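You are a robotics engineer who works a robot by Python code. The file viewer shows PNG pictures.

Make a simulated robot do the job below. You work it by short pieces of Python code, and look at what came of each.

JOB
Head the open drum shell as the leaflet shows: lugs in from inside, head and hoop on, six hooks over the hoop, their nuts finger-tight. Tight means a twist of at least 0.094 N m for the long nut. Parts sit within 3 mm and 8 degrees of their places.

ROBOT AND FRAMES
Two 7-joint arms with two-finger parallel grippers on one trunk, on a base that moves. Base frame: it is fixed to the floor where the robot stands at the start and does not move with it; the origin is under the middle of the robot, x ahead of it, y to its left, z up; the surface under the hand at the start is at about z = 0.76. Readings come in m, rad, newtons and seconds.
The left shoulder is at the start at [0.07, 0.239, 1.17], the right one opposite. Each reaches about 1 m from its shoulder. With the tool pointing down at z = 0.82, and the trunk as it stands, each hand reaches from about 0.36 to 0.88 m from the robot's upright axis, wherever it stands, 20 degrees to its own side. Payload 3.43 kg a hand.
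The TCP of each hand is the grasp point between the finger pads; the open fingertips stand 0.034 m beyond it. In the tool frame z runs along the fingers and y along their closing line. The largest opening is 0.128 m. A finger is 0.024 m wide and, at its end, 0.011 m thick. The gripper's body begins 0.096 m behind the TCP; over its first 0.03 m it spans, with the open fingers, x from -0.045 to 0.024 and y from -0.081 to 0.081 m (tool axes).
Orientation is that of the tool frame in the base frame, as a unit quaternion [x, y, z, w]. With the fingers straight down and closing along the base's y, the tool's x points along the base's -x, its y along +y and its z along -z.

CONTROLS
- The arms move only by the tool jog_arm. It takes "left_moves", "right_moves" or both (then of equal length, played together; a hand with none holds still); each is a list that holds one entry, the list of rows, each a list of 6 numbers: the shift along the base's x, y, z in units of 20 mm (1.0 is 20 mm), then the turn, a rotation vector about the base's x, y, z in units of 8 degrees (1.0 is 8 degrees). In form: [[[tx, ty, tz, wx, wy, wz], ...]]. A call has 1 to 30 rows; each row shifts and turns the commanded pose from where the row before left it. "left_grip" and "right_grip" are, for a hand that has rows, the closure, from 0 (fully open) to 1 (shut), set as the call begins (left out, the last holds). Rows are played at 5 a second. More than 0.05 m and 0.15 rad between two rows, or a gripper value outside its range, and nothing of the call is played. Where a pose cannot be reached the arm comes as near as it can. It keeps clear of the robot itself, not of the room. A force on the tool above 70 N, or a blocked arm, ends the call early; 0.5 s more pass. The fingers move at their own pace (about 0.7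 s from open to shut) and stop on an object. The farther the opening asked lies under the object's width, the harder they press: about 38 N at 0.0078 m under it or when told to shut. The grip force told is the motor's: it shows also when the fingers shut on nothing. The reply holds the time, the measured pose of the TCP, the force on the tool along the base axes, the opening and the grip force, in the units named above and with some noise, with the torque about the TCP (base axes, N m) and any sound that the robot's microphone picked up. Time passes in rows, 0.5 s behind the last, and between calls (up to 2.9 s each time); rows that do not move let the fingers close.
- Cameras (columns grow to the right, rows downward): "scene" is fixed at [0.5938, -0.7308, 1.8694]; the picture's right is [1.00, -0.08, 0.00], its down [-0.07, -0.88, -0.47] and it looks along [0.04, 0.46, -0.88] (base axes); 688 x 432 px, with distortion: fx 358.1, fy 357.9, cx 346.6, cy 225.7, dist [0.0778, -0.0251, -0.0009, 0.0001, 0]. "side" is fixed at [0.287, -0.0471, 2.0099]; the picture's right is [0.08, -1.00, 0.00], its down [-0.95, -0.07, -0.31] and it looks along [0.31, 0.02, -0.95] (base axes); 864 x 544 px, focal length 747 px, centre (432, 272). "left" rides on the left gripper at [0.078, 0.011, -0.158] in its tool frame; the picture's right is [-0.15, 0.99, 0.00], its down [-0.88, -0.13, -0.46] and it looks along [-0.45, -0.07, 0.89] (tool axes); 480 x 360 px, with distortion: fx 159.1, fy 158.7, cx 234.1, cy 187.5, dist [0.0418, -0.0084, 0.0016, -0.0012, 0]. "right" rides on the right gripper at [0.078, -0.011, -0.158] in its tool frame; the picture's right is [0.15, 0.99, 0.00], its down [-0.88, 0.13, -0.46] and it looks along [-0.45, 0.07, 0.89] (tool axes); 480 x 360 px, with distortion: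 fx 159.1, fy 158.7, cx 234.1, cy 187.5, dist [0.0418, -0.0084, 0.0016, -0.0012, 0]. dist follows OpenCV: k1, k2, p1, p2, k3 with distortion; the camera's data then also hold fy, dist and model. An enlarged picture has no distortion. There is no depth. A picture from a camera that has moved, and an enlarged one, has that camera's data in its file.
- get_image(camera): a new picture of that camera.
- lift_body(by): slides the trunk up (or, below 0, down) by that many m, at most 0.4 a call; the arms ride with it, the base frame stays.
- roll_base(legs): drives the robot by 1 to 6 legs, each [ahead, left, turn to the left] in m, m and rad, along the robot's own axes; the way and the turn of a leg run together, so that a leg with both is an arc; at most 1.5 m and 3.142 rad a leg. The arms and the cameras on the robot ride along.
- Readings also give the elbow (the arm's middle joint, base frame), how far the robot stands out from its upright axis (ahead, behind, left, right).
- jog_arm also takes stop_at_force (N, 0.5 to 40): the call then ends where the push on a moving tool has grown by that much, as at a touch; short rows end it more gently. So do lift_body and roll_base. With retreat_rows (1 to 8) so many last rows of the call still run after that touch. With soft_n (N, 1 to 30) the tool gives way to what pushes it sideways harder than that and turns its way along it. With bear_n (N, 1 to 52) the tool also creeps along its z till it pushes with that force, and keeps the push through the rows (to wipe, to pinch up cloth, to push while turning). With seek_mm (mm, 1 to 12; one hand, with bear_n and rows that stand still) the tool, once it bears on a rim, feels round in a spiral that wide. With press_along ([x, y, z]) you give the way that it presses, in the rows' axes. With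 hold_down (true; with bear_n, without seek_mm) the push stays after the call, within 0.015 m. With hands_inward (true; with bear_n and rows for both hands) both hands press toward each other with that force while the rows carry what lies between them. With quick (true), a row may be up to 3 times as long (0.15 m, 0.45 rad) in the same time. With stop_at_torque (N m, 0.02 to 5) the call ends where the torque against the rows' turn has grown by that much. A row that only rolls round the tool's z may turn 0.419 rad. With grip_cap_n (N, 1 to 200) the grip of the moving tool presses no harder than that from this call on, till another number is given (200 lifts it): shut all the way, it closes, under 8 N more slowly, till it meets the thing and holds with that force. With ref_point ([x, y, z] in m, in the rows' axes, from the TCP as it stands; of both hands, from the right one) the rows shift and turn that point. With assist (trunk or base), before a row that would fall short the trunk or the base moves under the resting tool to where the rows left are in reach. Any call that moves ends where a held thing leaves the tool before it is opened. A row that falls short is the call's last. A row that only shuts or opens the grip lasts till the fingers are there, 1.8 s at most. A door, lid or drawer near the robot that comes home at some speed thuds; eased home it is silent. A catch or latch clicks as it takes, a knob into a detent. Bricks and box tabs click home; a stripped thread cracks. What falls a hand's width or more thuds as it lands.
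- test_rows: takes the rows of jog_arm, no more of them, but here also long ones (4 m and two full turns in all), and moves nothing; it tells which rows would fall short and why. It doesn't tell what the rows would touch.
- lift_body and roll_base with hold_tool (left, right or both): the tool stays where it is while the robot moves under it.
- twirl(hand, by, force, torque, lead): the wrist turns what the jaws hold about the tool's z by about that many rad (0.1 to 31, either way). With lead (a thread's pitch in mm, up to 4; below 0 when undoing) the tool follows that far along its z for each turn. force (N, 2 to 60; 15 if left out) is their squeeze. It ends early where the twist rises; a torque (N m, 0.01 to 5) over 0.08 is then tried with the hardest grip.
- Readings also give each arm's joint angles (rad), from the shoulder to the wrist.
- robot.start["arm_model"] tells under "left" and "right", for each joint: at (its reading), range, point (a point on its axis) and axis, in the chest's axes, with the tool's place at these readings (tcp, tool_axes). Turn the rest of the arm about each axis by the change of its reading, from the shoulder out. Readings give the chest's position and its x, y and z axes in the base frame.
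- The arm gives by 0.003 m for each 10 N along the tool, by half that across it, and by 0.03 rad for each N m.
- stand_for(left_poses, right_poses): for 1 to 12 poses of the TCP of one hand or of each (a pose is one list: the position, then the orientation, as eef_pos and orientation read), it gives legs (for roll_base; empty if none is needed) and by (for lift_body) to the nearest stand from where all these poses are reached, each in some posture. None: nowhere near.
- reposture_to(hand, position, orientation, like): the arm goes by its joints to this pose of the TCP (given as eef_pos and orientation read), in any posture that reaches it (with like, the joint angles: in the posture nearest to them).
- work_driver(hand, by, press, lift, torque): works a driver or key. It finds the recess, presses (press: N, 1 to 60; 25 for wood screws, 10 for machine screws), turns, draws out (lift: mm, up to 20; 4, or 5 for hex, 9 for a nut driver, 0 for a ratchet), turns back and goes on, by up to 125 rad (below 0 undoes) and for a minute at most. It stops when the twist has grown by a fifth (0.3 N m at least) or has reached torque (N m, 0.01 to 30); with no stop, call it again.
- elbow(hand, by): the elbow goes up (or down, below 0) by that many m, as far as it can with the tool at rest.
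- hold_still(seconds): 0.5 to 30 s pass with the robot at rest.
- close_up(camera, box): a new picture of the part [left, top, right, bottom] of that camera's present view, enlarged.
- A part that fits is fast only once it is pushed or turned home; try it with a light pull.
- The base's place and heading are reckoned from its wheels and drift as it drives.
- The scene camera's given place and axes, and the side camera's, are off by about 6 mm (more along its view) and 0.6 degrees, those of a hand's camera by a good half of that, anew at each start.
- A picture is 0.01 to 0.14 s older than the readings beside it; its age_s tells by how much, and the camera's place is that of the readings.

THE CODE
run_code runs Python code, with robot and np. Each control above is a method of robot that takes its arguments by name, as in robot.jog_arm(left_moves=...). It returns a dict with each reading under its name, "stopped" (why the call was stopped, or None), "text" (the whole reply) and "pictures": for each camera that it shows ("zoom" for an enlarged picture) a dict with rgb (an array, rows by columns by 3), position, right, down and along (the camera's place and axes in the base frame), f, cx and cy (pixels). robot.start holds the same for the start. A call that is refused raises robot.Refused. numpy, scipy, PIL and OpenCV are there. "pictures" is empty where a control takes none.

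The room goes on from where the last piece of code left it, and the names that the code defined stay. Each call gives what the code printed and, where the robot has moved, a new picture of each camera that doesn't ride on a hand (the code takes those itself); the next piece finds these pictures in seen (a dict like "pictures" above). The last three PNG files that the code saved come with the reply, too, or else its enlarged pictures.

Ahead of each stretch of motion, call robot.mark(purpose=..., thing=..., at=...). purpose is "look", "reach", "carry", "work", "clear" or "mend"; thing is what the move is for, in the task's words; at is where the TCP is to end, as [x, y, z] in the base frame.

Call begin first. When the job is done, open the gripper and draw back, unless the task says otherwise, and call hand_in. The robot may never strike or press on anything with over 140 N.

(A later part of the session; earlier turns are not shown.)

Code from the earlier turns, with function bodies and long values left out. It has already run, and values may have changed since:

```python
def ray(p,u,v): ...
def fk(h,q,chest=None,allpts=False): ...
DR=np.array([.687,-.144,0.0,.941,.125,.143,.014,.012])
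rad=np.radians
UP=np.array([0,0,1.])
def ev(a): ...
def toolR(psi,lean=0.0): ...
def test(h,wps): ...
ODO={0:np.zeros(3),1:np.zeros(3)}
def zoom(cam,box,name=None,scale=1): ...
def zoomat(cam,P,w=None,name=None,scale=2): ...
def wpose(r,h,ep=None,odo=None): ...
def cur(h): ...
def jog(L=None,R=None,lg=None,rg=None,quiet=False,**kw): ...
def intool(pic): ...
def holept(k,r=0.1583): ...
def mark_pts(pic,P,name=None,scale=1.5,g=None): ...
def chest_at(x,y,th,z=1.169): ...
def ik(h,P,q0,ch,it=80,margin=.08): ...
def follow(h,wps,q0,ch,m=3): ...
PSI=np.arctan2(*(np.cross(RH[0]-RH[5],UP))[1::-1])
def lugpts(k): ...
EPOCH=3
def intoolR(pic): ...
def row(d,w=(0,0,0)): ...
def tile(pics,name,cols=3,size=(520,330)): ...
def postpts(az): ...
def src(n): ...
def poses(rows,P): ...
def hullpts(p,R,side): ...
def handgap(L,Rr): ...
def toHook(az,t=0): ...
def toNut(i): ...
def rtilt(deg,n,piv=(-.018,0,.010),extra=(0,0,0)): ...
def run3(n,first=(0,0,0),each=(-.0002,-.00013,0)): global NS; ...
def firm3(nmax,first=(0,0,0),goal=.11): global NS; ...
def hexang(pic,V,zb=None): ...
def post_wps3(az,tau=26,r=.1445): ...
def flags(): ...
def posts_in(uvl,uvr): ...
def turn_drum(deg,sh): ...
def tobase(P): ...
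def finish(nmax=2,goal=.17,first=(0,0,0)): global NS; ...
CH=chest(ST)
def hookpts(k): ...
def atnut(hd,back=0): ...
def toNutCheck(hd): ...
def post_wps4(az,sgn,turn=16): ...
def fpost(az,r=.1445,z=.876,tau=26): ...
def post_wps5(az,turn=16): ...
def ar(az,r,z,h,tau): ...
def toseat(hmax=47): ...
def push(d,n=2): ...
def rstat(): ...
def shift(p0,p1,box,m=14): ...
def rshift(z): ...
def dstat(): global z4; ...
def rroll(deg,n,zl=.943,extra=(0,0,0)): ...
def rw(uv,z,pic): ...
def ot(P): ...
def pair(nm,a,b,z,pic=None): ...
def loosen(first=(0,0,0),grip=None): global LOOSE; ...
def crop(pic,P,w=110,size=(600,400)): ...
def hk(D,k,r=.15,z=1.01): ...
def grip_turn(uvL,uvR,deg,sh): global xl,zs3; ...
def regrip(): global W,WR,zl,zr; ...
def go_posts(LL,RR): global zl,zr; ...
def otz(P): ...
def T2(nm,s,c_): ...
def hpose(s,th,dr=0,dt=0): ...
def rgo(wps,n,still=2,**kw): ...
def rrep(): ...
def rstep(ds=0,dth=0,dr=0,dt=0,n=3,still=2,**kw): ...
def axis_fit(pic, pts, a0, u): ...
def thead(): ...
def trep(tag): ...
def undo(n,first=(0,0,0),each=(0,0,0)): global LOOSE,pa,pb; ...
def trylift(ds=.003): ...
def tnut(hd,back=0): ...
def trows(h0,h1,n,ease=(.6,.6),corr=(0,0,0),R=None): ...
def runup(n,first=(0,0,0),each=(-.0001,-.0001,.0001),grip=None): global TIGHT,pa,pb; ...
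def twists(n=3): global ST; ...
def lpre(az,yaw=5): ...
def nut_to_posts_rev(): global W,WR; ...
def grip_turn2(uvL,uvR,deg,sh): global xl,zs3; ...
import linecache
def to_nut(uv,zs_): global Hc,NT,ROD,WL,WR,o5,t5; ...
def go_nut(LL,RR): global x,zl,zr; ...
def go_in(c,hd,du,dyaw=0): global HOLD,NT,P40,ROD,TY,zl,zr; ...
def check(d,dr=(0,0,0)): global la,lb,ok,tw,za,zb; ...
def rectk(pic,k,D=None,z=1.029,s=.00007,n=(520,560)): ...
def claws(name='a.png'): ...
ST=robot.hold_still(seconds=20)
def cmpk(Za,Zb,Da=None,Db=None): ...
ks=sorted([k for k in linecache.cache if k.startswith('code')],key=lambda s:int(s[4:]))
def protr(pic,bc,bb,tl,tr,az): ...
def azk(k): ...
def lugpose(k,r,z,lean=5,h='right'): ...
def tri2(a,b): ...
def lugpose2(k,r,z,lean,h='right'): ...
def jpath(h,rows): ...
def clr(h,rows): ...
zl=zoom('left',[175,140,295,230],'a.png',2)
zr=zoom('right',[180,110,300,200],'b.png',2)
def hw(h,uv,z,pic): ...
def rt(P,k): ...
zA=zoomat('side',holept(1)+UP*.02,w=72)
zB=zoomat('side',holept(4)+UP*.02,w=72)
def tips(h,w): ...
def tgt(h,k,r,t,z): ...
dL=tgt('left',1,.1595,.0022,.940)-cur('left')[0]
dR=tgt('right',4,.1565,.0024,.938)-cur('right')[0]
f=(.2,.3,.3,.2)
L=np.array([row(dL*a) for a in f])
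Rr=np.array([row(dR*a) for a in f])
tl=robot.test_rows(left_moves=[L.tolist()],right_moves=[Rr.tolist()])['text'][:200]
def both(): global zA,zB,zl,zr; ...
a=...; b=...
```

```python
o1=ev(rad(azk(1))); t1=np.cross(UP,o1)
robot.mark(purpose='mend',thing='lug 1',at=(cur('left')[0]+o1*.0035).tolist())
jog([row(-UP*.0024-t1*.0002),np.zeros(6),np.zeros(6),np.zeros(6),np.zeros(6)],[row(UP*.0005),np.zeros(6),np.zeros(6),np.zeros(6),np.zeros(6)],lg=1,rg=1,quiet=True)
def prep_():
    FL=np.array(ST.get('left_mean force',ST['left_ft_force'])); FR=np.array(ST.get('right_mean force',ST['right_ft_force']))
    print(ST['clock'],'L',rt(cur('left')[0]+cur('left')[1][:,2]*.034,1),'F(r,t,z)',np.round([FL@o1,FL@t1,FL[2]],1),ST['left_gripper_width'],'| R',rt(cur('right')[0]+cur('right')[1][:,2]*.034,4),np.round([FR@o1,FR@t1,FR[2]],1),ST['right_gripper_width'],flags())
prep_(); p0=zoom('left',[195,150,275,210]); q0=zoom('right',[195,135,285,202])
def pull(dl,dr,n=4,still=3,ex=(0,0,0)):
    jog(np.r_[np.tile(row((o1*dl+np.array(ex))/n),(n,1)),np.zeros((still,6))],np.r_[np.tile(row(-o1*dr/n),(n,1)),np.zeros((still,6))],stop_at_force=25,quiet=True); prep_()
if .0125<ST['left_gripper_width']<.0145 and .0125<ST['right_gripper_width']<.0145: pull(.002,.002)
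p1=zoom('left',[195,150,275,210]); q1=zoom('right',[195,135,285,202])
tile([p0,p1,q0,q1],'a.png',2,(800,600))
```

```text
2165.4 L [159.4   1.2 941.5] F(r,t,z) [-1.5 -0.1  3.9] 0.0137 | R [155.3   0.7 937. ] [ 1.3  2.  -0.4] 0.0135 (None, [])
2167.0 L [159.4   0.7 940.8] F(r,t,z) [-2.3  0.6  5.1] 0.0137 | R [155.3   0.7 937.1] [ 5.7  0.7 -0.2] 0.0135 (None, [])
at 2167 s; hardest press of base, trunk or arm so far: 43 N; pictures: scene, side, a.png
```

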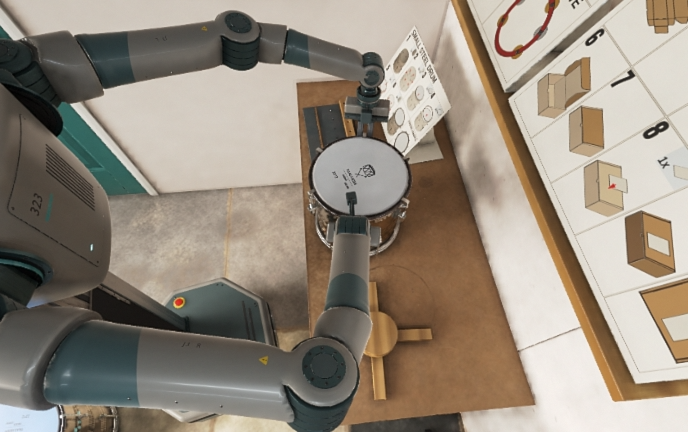

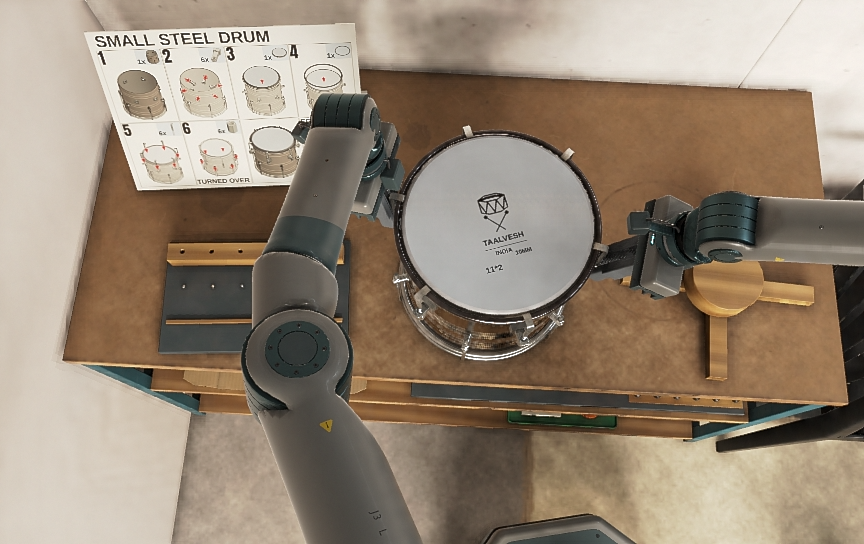

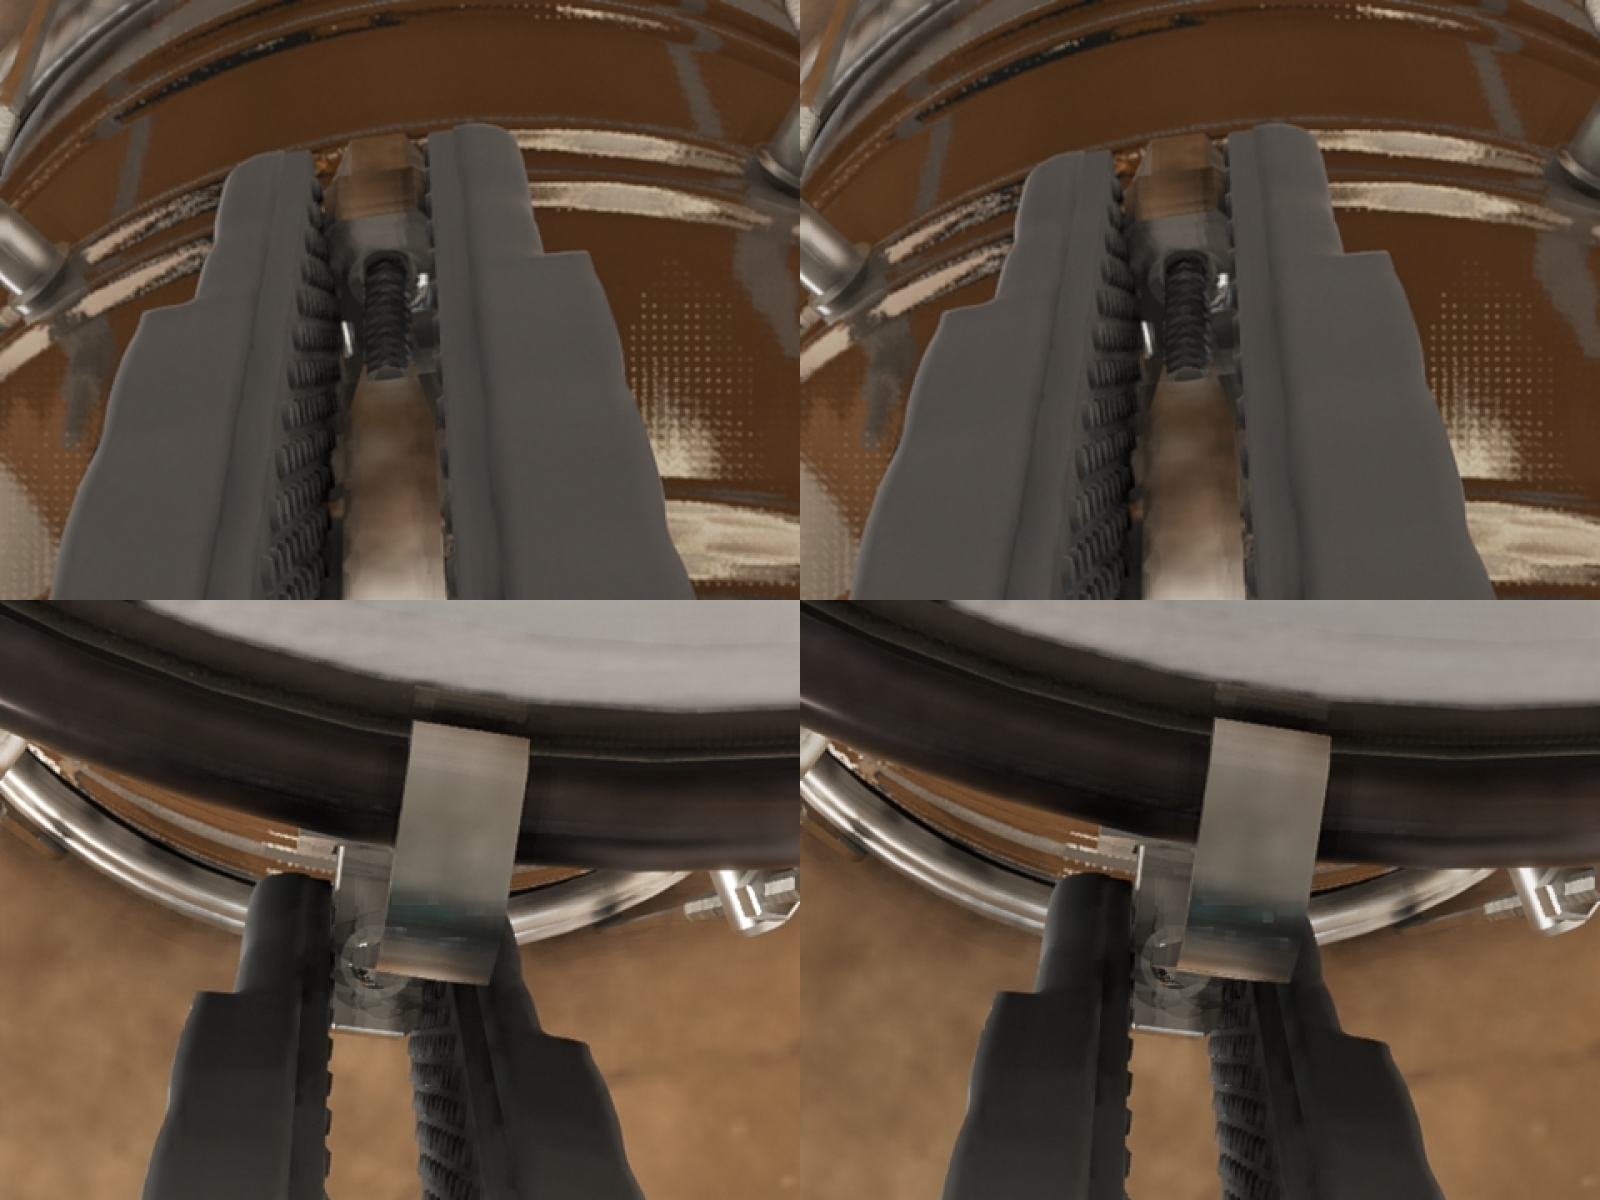

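```python
def lugmove(p):
    print('postR',shift(p0,p,(445,70,478,125),m=1) if False else '', 'bead',shift(p0,p,(330,60,440,135),m=25),'beadL',shift(p0,p,(28,100,120,190),m=25),'lug',shift(p0,p,(205,95,250,165),m=12))
pull(.004,.002); p2=zoom('left',[195,150,275,210]); lugmove(p1); lugmove(p2)
tile([p0,p2],'a.png',2,(800,600))
```

```text
2168.6 L [159.7   1.5 942.3] F(r,t,z) [-7.5  0.1  5. ] 0.0137 | R [155.5   0.7 936.9] [10.4  2.7 -0.4] 0.0134 (None, [])
postR  bead (-0.51, 0.18, 0.99) beadL (0.59, -0.07, 0.96) lug (-0.01, -0.02, 1.0)
postR  bead (-0.47, 0.32, 0.98) beadL (0.64, 0.79, 0.95) lug (-0.04, 0.11, 0.99)
at 2169 s; hardest press of base, trunk or arm so far: 43 N; pictures: scene, side, a.png
```

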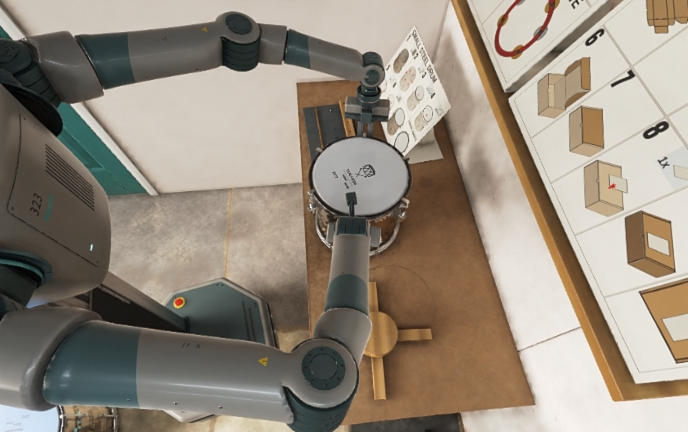

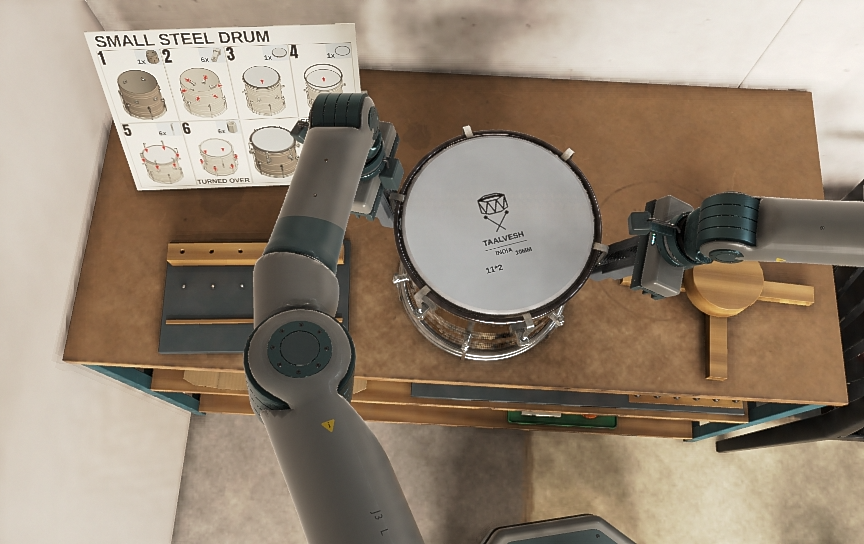

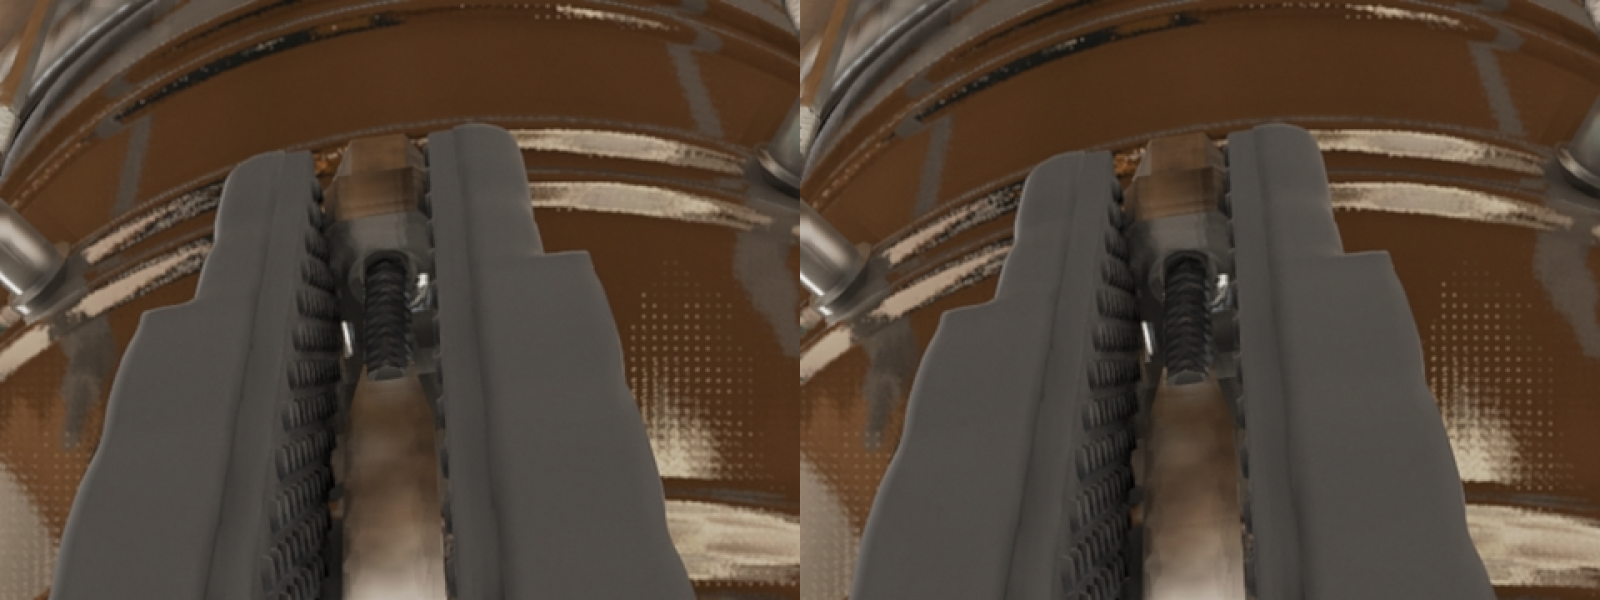

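```python
print(robot.test_rows(left_moves=[[row(o1*.025).tolist()]])['text'][:200])
pull(.008,.003,n=6); p3=zoom('left',[195,150,275,210]); lugmove(p3)
q3=zoom('right',[195,135,285,202]); tile([p0,p3,q0,q3],'a.png',2,(800,600))
```

```text
every row is in reach
2170.6 L [163.8  -0.2 941.5] F(r,t,z) [-18.4   2.6   7. ] 0.0137 | R [155.7  -0.4 938.1] [20.1  0.2  0.5] 0.0134 (None, [])
postR  bead (0.19, 6.22, 0.95) beadL (4.56, 5.73, 0.89) lug (-0.18, 0.56, 0.96)
at 2171 s; hardest press of base, trunk or arm so far: 43 N; pictures: scene, side, a.png
```

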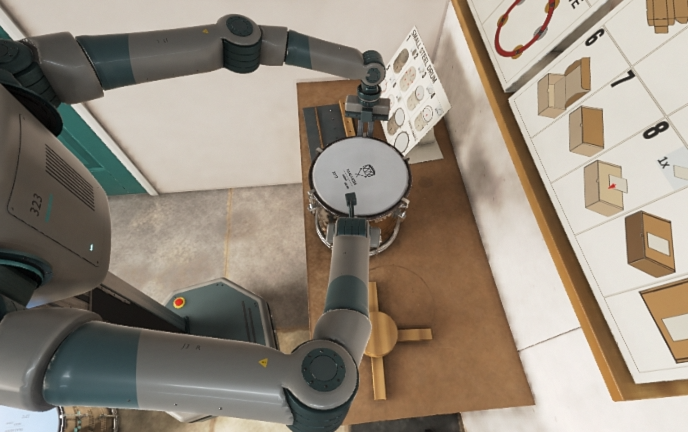

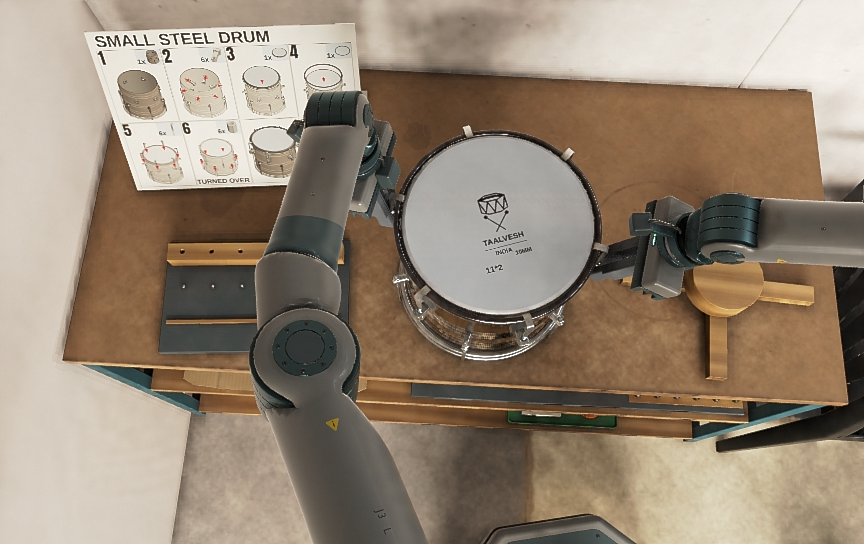

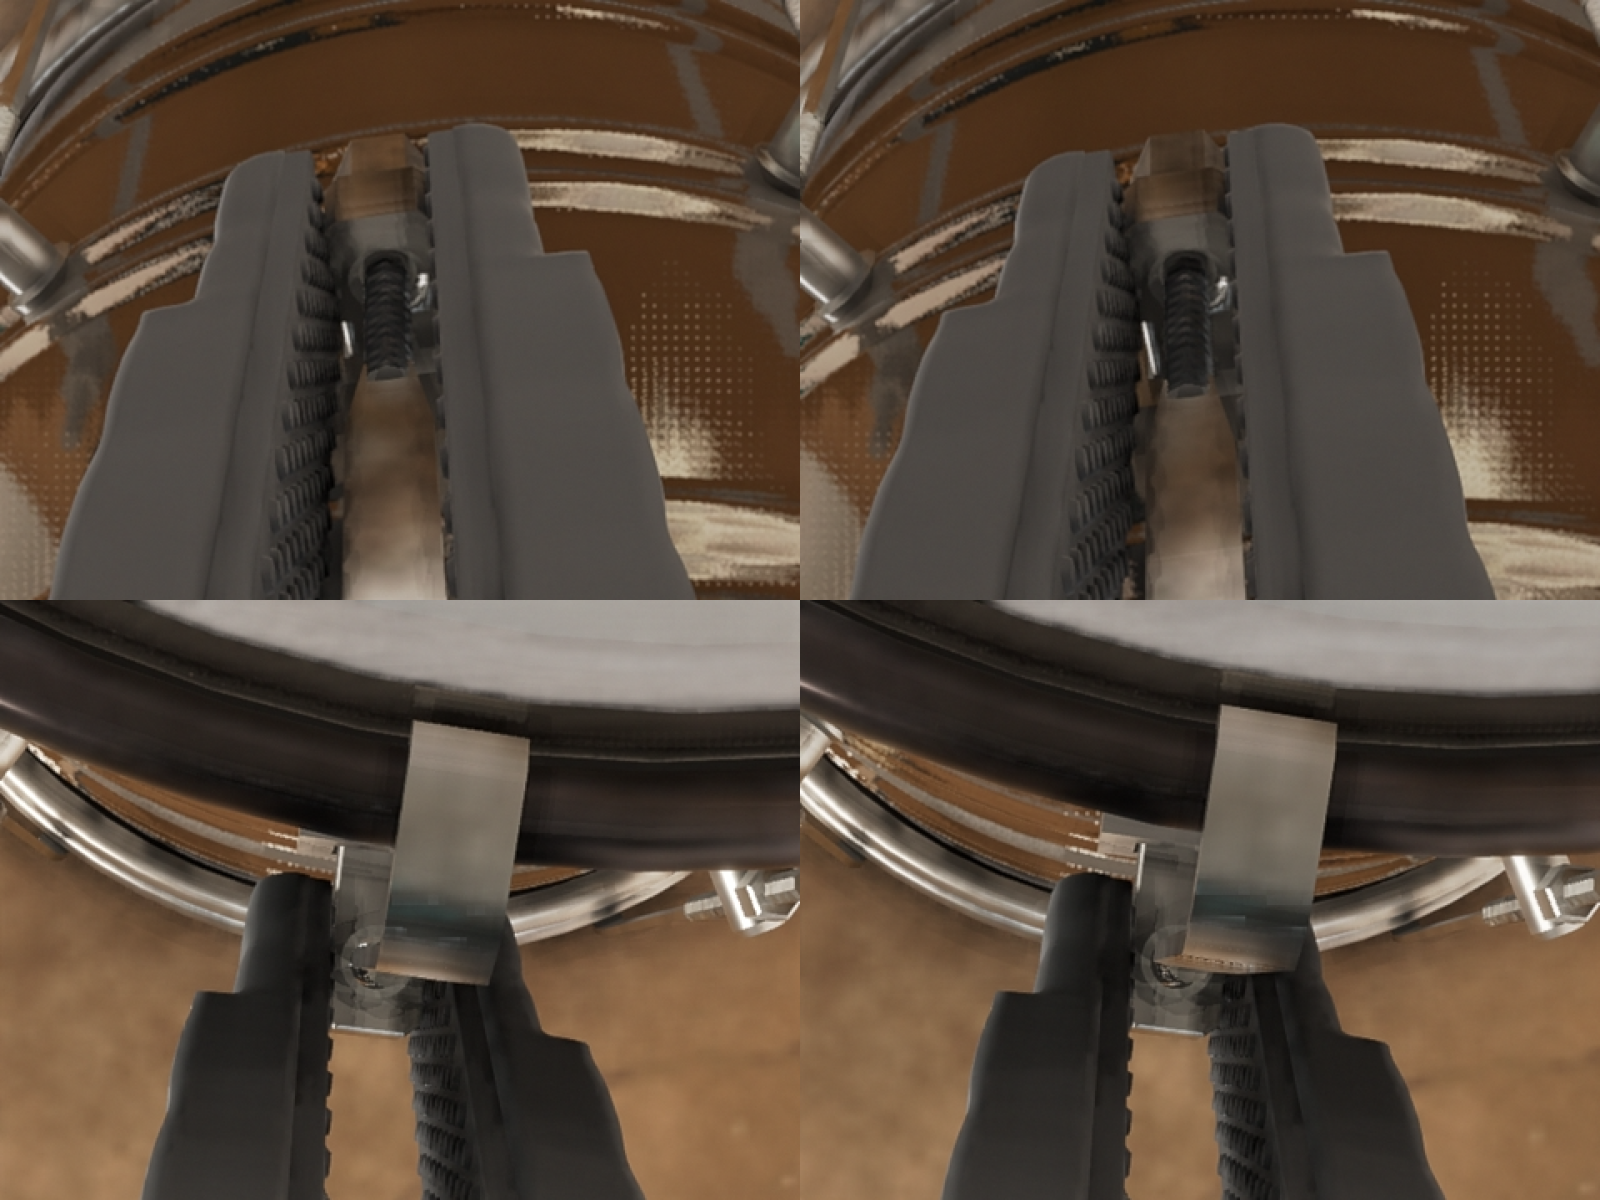

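```python
ST=robot.hold_still(seconds=1.0); prep_(); p4=zoom('left',[195,150,275,210]); lugmove(p4)
zl_=zoom('left',[220,165,250,200]); 
tile([p3,p4],'a.png',2,(800,600))
```

```text
2171.6 L [163.8  -0.3 941.5] F(r,t,z) [-18.7   3.1   6.6] 0.0137 | R [155.8  -0.4 938.1] [19.6  0.  -0.2] 0.0134 (None, [])
postR  bead (0.11, 6.22, 0.95) beadL (3.89, 5.83, 0.89) lug (-0.18, 0.58, 0.95)
at 2172 s; hardest press of base, trunk or arm so far: 43 N; pictures: scene, side, a.png
```

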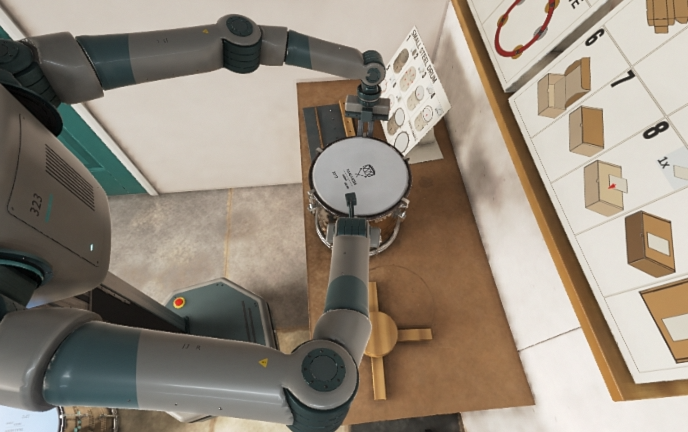

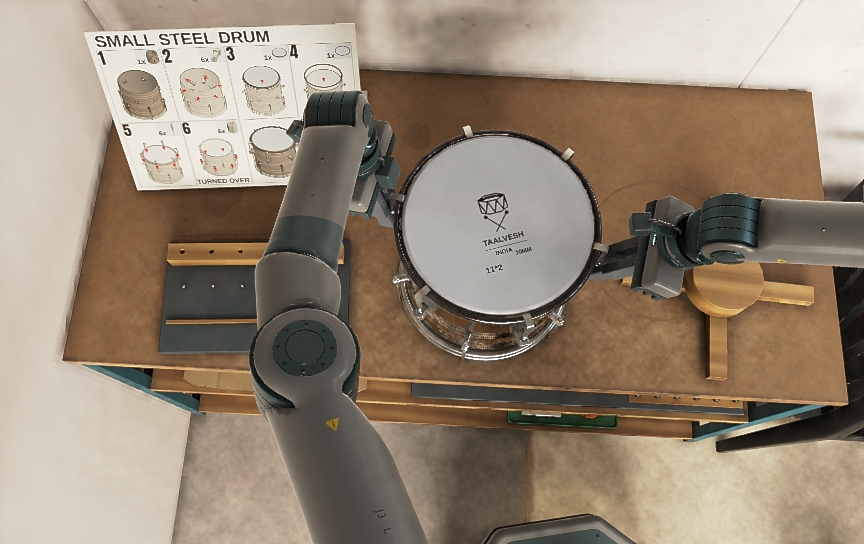

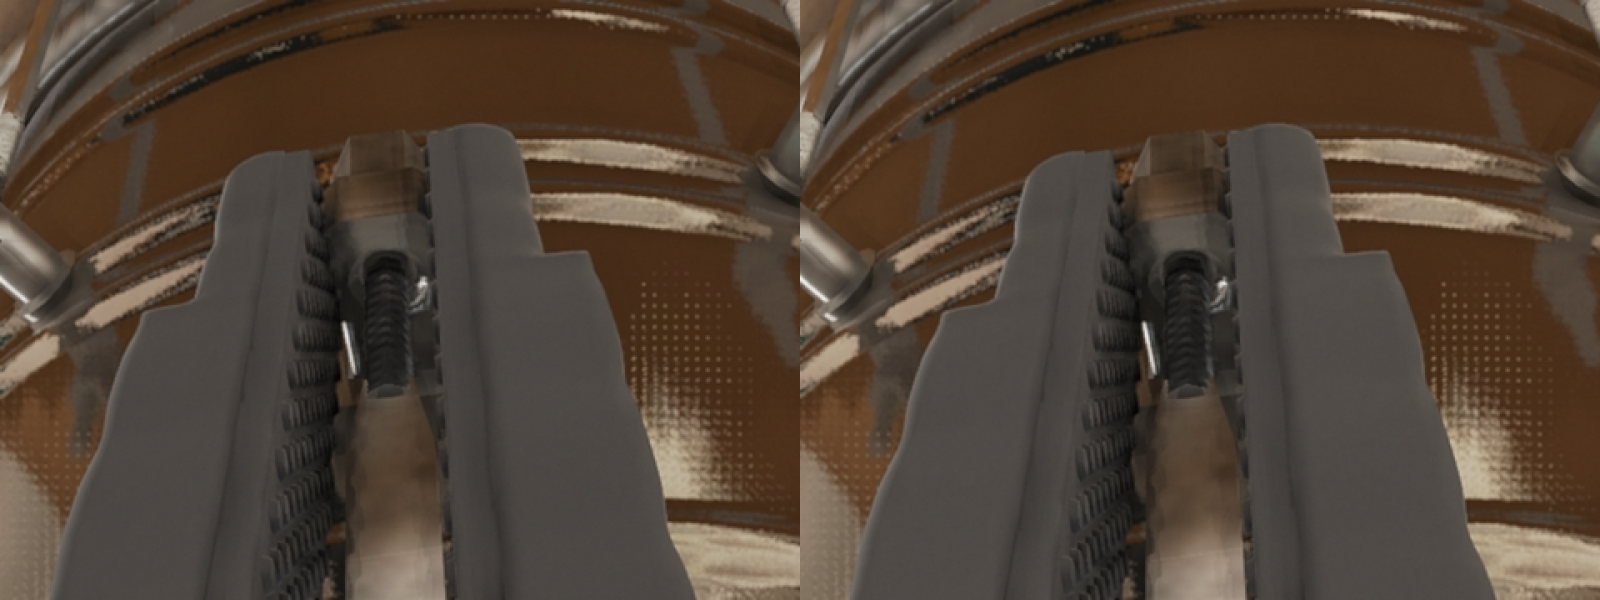

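```python
pull(-.009,-.006,n=5,still=2,ex=UP*.001); p5=zoom('left',[195,150,275,210]); lugmove(p5)
```

```text
2173.2 L [164.3   1.9 941.9] F(r,t,z) [-2.4 -0.3  3.9] 0.0137 | R [155.6  -0.4 938.1] [4.1 1.2 1. ] 0.0134 (None, [])
postR  bead (0.88, 10.0, 0.98) beadL (3.0, 8.96, 0.91) lug (-0.07, 0.54, 0.96)
at 2173 s; hardest press of base, trunk or arm so far: 43 N; pictures: scene, side, 3113_zoom.png
```

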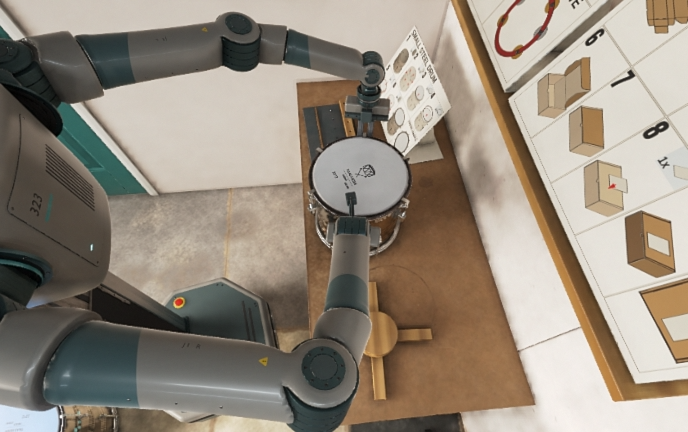

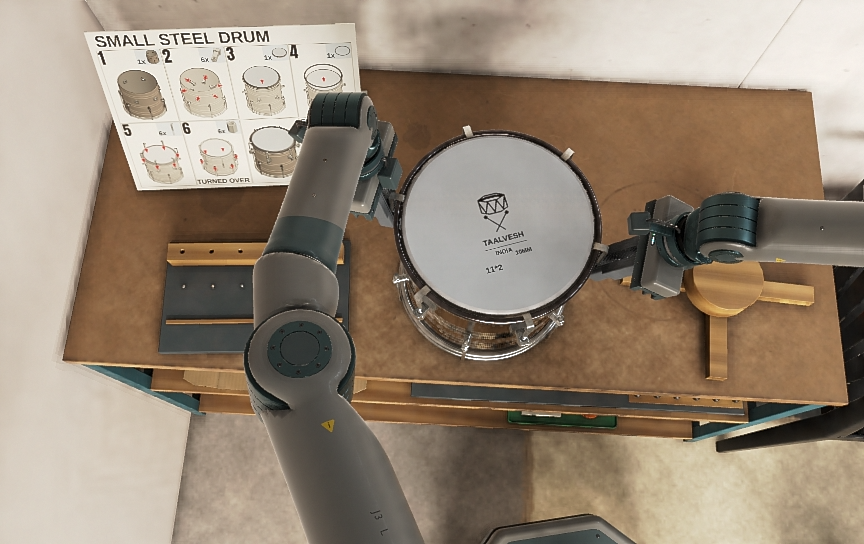

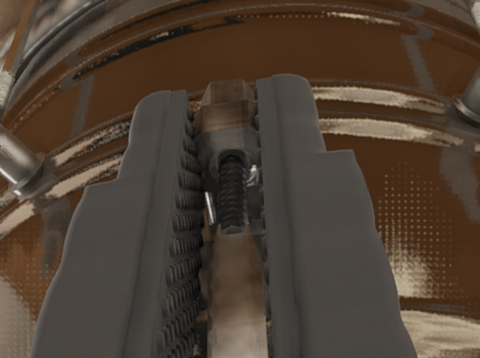

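```python
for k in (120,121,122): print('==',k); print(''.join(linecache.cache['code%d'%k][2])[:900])
def arm_pts(h,q):
    p,R,pts,ax=fk(h,q,CH,True); return pts
for k,lean in((5,12),(5,25),(0,0),(0,6)):
    T=lugpose2(k,.16,.938,lean); q,e,el=ik('right',T,np.array(ST['right_joint angles']),CH) if k==5 else ik('right',T,np.array([1.7,-.2,-1.9,.8,-1.5,1.2,-1.6]),CH)
    print(k,lean,q.round(2),round(e,4),arm_pts('right',q)[3:].round(3).tolist())
    print(test('right',[lugpose2(4,.2,1.08,20),lugpose2(5,.2,1.08,lean)]+([lugpose2(0,.17,1.08,lean)] if k==0 else [])+[T])[:300])
```

```text
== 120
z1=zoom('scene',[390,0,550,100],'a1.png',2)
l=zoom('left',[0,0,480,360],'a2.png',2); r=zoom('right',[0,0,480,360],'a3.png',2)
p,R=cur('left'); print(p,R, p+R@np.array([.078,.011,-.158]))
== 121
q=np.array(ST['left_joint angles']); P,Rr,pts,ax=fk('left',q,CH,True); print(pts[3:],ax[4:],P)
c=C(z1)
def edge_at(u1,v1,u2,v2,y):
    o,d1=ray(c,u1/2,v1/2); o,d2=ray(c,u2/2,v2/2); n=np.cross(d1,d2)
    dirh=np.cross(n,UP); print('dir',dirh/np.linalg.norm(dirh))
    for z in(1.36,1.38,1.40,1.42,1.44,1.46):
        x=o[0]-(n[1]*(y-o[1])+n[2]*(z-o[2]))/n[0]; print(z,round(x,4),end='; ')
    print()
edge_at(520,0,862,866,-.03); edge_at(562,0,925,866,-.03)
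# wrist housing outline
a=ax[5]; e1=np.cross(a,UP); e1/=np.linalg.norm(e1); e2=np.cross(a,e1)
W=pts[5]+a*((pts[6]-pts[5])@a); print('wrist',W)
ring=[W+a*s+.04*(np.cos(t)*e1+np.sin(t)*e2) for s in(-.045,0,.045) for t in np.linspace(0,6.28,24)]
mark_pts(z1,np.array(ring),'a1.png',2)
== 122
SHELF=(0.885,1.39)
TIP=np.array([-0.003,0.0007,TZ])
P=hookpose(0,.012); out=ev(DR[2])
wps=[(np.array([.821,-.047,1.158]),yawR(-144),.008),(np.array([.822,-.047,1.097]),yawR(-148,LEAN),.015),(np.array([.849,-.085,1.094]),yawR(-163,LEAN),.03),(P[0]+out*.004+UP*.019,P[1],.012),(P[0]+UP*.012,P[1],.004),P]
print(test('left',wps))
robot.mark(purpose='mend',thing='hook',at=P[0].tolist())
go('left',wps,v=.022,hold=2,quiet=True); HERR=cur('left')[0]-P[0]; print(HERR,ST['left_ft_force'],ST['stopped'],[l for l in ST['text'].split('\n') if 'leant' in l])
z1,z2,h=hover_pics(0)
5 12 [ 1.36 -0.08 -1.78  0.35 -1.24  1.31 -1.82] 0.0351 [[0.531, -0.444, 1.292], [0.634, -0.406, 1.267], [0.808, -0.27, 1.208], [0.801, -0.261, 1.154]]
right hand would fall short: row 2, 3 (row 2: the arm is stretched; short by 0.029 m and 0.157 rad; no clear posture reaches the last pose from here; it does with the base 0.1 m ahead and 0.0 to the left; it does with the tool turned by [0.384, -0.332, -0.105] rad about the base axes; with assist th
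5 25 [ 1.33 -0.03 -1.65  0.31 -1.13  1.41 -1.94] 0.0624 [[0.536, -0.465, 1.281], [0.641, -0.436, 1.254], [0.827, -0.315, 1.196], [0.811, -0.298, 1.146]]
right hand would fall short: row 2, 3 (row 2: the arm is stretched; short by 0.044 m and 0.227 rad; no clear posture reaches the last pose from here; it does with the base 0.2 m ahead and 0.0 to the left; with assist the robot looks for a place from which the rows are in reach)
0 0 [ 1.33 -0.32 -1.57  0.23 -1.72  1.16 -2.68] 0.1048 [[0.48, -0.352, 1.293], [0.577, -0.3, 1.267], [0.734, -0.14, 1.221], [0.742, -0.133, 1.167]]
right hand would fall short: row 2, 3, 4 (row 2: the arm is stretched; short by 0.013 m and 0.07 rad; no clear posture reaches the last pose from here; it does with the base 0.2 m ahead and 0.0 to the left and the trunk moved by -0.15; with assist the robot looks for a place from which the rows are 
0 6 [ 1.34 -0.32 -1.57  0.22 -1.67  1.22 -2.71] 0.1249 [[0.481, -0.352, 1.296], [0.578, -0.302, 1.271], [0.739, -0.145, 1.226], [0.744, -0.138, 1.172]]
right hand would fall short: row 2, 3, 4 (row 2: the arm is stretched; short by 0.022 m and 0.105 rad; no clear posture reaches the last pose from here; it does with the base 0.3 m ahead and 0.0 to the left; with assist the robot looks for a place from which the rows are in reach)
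at 2173 s; hardest press of base, trunk or arm so far: 43 N; pictures: scene, side
```

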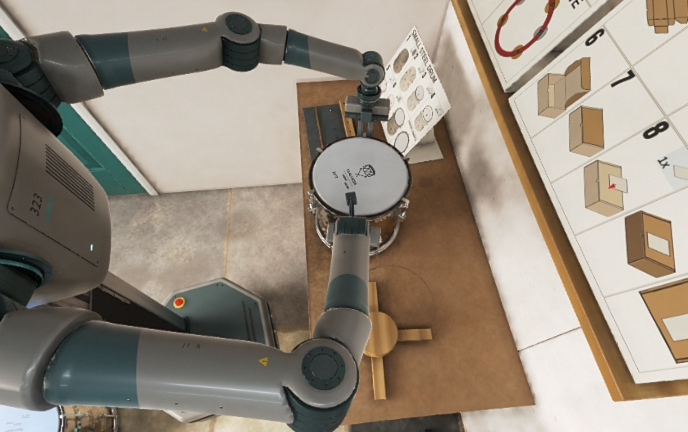

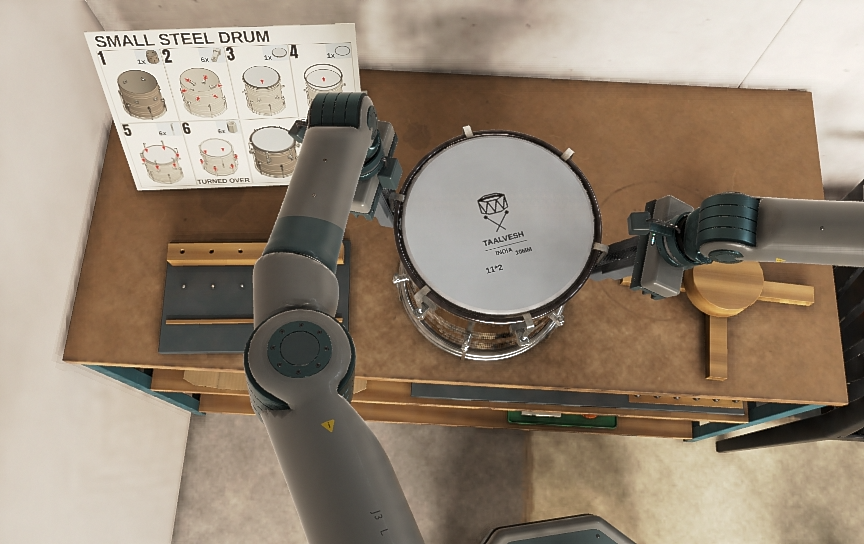

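```python
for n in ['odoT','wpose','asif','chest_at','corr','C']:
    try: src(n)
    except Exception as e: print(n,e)
print(ODO,EPOCH,np.degrees(PSI))
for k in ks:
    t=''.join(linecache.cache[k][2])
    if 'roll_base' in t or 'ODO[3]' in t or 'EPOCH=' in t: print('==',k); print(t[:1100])
print(ST['text'])
```

```text
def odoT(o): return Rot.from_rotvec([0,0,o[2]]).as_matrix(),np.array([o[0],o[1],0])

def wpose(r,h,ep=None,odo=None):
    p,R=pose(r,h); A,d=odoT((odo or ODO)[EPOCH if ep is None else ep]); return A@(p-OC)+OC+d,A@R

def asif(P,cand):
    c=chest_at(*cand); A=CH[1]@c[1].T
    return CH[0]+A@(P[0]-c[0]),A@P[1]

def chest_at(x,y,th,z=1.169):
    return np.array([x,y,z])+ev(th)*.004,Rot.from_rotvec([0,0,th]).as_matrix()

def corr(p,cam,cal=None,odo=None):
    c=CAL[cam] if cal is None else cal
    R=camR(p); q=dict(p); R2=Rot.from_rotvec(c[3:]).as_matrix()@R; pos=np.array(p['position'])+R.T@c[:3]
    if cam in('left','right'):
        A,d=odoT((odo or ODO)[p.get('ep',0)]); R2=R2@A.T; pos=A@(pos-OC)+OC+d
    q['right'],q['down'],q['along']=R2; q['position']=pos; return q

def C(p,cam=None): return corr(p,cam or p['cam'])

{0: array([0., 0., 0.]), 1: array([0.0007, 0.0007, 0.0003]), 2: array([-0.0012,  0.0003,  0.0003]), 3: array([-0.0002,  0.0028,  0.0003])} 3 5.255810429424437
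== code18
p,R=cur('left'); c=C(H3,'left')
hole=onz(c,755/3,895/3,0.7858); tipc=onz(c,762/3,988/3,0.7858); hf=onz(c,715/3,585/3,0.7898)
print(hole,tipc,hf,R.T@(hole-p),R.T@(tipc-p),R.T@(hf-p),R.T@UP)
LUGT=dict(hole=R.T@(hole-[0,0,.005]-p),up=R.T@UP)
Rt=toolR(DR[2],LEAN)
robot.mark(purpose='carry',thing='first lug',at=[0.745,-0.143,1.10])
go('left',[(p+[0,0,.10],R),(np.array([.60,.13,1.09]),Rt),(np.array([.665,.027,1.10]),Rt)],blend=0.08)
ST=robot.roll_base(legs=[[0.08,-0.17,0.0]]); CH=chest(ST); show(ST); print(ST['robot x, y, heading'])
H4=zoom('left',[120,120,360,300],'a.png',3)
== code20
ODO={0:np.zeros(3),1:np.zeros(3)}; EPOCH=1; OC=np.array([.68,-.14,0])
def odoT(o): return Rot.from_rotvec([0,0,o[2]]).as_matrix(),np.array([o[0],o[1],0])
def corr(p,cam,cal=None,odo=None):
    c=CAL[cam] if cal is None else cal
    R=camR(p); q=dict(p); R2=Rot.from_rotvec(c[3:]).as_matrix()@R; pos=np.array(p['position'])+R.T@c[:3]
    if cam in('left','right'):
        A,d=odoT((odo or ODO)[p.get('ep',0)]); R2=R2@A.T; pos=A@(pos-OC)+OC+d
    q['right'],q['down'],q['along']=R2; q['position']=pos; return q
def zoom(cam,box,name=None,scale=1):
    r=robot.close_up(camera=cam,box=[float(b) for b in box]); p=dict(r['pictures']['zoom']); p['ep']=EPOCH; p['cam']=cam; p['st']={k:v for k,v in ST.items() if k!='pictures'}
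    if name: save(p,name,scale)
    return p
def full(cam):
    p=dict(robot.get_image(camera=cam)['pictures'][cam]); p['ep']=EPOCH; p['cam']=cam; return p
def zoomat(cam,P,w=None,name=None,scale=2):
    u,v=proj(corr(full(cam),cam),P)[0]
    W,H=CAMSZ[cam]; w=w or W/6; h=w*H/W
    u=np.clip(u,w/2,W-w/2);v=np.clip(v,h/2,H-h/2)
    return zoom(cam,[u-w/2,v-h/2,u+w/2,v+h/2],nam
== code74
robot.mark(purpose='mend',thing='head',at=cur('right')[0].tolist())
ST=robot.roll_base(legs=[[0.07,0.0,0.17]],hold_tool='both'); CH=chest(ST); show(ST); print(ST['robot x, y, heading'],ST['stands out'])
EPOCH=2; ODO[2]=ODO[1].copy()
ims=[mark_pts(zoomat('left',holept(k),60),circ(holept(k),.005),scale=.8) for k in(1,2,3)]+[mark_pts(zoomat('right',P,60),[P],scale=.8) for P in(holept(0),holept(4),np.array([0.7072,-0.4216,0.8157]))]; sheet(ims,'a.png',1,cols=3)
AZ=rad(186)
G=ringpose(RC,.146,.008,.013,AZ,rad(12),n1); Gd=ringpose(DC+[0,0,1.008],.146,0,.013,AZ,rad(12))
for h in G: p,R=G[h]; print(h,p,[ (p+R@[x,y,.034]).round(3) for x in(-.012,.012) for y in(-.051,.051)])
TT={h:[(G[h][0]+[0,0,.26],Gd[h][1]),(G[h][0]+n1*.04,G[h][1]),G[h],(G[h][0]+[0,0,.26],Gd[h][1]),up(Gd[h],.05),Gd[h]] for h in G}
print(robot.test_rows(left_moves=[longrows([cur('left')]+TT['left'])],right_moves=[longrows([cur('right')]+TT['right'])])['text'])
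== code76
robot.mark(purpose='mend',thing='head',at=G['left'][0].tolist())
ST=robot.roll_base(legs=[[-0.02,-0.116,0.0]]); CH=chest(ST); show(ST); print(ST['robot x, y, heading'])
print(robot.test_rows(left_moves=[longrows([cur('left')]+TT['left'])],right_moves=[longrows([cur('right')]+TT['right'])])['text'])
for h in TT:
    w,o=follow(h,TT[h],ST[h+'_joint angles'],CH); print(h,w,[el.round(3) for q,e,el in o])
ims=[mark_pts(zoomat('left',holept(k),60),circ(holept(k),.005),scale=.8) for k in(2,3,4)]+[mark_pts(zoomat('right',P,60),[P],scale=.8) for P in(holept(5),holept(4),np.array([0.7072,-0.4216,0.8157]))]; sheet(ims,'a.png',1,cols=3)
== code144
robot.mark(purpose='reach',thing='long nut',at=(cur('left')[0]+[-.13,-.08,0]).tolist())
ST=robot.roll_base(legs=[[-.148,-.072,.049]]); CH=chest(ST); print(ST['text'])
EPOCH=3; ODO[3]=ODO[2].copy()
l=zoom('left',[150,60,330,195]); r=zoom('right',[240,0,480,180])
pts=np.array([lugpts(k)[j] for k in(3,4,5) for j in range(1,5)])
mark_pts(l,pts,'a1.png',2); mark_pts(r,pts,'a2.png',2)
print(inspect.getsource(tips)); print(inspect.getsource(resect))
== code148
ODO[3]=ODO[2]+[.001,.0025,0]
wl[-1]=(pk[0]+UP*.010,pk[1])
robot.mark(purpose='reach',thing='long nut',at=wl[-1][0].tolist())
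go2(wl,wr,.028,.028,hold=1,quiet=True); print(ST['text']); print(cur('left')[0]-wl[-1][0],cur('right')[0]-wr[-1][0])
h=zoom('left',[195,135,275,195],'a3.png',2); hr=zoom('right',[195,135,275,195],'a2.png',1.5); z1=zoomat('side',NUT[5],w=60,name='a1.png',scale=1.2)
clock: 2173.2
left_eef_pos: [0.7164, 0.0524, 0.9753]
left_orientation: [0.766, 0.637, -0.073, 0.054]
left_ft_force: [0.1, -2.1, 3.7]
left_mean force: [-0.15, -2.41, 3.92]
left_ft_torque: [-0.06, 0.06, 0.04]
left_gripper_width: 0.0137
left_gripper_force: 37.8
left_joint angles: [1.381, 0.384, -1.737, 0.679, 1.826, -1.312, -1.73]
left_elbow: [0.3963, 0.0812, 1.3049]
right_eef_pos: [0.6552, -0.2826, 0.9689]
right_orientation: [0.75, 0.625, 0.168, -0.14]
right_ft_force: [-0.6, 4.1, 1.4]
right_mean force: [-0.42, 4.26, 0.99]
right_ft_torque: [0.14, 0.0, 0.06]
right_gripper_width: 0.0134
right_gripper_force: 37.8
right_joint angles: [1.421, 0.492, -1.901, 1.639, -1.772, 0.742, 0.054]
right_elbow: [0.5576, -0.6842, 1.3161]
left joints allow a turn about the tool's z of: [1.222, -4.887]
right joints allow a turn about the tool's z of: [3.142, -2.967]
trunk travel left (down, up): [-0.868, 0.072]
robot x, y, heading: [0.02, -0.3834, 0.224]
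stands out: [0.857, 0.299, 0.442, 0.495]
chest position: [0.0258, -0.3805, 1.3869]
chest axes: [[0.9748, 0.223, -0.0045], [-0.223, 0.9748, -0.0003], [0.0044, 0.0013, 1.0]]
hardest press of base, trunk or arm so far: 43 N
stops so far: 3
at 2173 s; hardest press of base, trunk or arm so far: 43 N; pictures: none, as the robot has not moved
```

```python
def evalstand(cand,verbose=True):
    ch=chest_at(*cand,z=1.387)
    seqL=[lugpose(1,.205,.97,10,'left'),ar(110,.215,.965,-70,-78),lugpose(2,.186,.958,15,'left'),lugpose(2,.165,.94,15,'left'),lugpose(2,.19,.97,15,'left'),ar(110,.215,.965,-70,-78),lugpose(1,.215,.965,10,'left'),ar(50,.21,.965,-130,-82),lugpose(0,.186,.958,8,'left'),lugpose(0,.175,.94,8,'left')]
    rp=lambda az,r,z,lean:(np.r_[DR[:2],z]+ev(rad(az))*r-toolR(rad(az),rad(-lean))[:,2]*.034,toolR(rad(az),rad(-lean)))
    seqR=[lugpose2(4,.205,.97,25),rp(290,.215,.965,20),lugpose2(5,.186,.96,18),lugpose2(5,.17,.938,18),lugpose2(5,.19,.97,18),rp(290,.215,.965,20),lugpose2(4,.215,.965,22),rp(230,.215,.965,22),lugpose2(3,.186,.96,22),lugpose2(3,.165,.938,22)]
    out={}
    for h,seq in(('left',seqL),('right',seqR)):
        q=np.array(ST[h+'_joint angles'])
        for f in np.linspace(0,1,9)[1:]:
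            c=np.array([.02,-.3834,.224])*(1-f)+np.array(cand)*f; q,e,el=ik(h,seq[0],q,chest_at(*c,z=1.387))
        w,o_=follow(h,seq,q,ch); out[h]=o_
        print(cand,h,'worst',round(w,4))
        if verbose:
            for i in(0,3,9): print('    ',o_[i][0].round(2),round(o_[i][1],4),o_[i][2].round(3))
    return out
for cand in((.15,-.2,.05),(.15,-.25,0.0),(.14,-.22,-.08),(.15,-.285,.1)): evalstand(cand)
```

```text
(0.15, -0.2, 0.05) left worst 0.0121
     [ 1.47  0.83 -1.85  1.71  1.6  -1.13 -0.95] 0.0 [0.5   0.353 1.35 ]
     [ 1.24  0.88 -1.85  2.38  0.82 -1.2   0.89] 0.0001 [0.469 0.366 1.283]
     [ 1.44  0.24 -1.89  0.97  1.79 -1.29 -2.16] 0.0001 [0.621 0.133 1.323]
(0.15, -0.2, 0.05) right worst 0.0215
     [ 1.48  0.86 -1.99  2.14 -1.92  0.76  0.04] 0.0 [ 0.546 -0.724  1.347]
     [ 1.42  0.26 -1.88  1.07 -1.19  1.21 -1.68] 0.0001 [ 0.65  -0.495  1.316]
     [ 1.38  0.12 -2.12  2.33 -2.46  1.5   2.11] 0.0002 [ 0.649 -0.437  1.291]
(0.15, -0.25, 0.0) left worst 0.0151
     [ 1.46  0.98 -1.84  1.71  1.62 -1.14 -1.06] 0.0 [0.48  0.328 1.352]
     [ 1.25  1.08 -1.89  2.4   0.82 -1.11  0.79] 0.0001 [0.434 0.352 1.308]
     [ 1.45  0.4  -1.91  1.07  1.79 -1.26 -2.17] 0.0001 [0.621 0.127 1.331]
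(0.15, -0.25, 0.0) right worst 0.0002
     [ 1.46  0.67 -1.96  2.09 -1.94  0.79  0.14] 0.0002 [ 0.569 -0.733  1.338]
     [ 1.39  0.07 -1.85  0.9  -1.2   1.26 -1.7 ] 0.0001 [ 0.64  -0.49   1.304]
     [ 1.09  0.08 -1.81  2.2  -2.5   1.73  1.78] 0.0002 [ 0.596 -0.494  1.183]
(0.14, -0.22, -0.08) left worst 0.0251
     [ 1.47  1.04 -1.85  1.76  1.6  -1.12 -0.98] 0.0 [0.496 0.346 1.354]
     [ 1.31  1.07 -1.98  2.43  0.77 -1.11  0.93] 0.0002 [0.476 0.356 1.317]
     [ 1.56  0.41 -2.15  1.11  1.98 -1.13 -2.16] 0.0001 [0.641 0.127 1.366]
(0.14, -0.22, -0.08) right worst 0.0003
     [ 1.47  0.63 -1.96  2.01 -1.83  0.77 -0.03] 0.0001 [ 0.53  -0.722  1.342]
     [ 1.37 -0.03 -1.83  0.73 -1.2   1.33 -1.83] 0.0001 [ 0.609 -0.455  1.296]
     [ 1.11  0.1  -1.82  2.2  -2.49  1.67  1.7 ] 0.0002 [ 0.568 -0.508  1.19 ]
(0.15, -0.285, 0.1) left worst 0.0003
     [ 1.46  0.88 -1.83  1.59  1.66 -1.17 -1.18] 0.0 [0.458 0.297 1.348]
     [ 1.27  1.05 -1.86  2.32  0.92 -1.07  0.62] 0.0001 [0.385 0.336 1.308]
     [ 1.41  0.29 -1.82  0.92  1.74 -1.34 -2.3 ] 0.0001 [0.596 0.094 1.314]
(0.15, -0.285, 0.1) right worst 0.0003
     [ 1.44  0.71 -1.95  2.15 -2.04  0.82  0.29] 0.0 [ 0.605 -0.739  1.334]
     [ 1.41  0.16 -1.87  0.99 -1.19  1.21 -1.61] 0.0001 [ 0.665 -0.512  1.31 ]
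     [ 1.08  0.08 -1.8   2.18 -2.48  1.75  1.85] 0.0002 [ 0.618 -0.481  1.182]
at 2173 s; hardest press of base, trunk or arm so far: 43 N; pictures: none, as the robot has not moved
```

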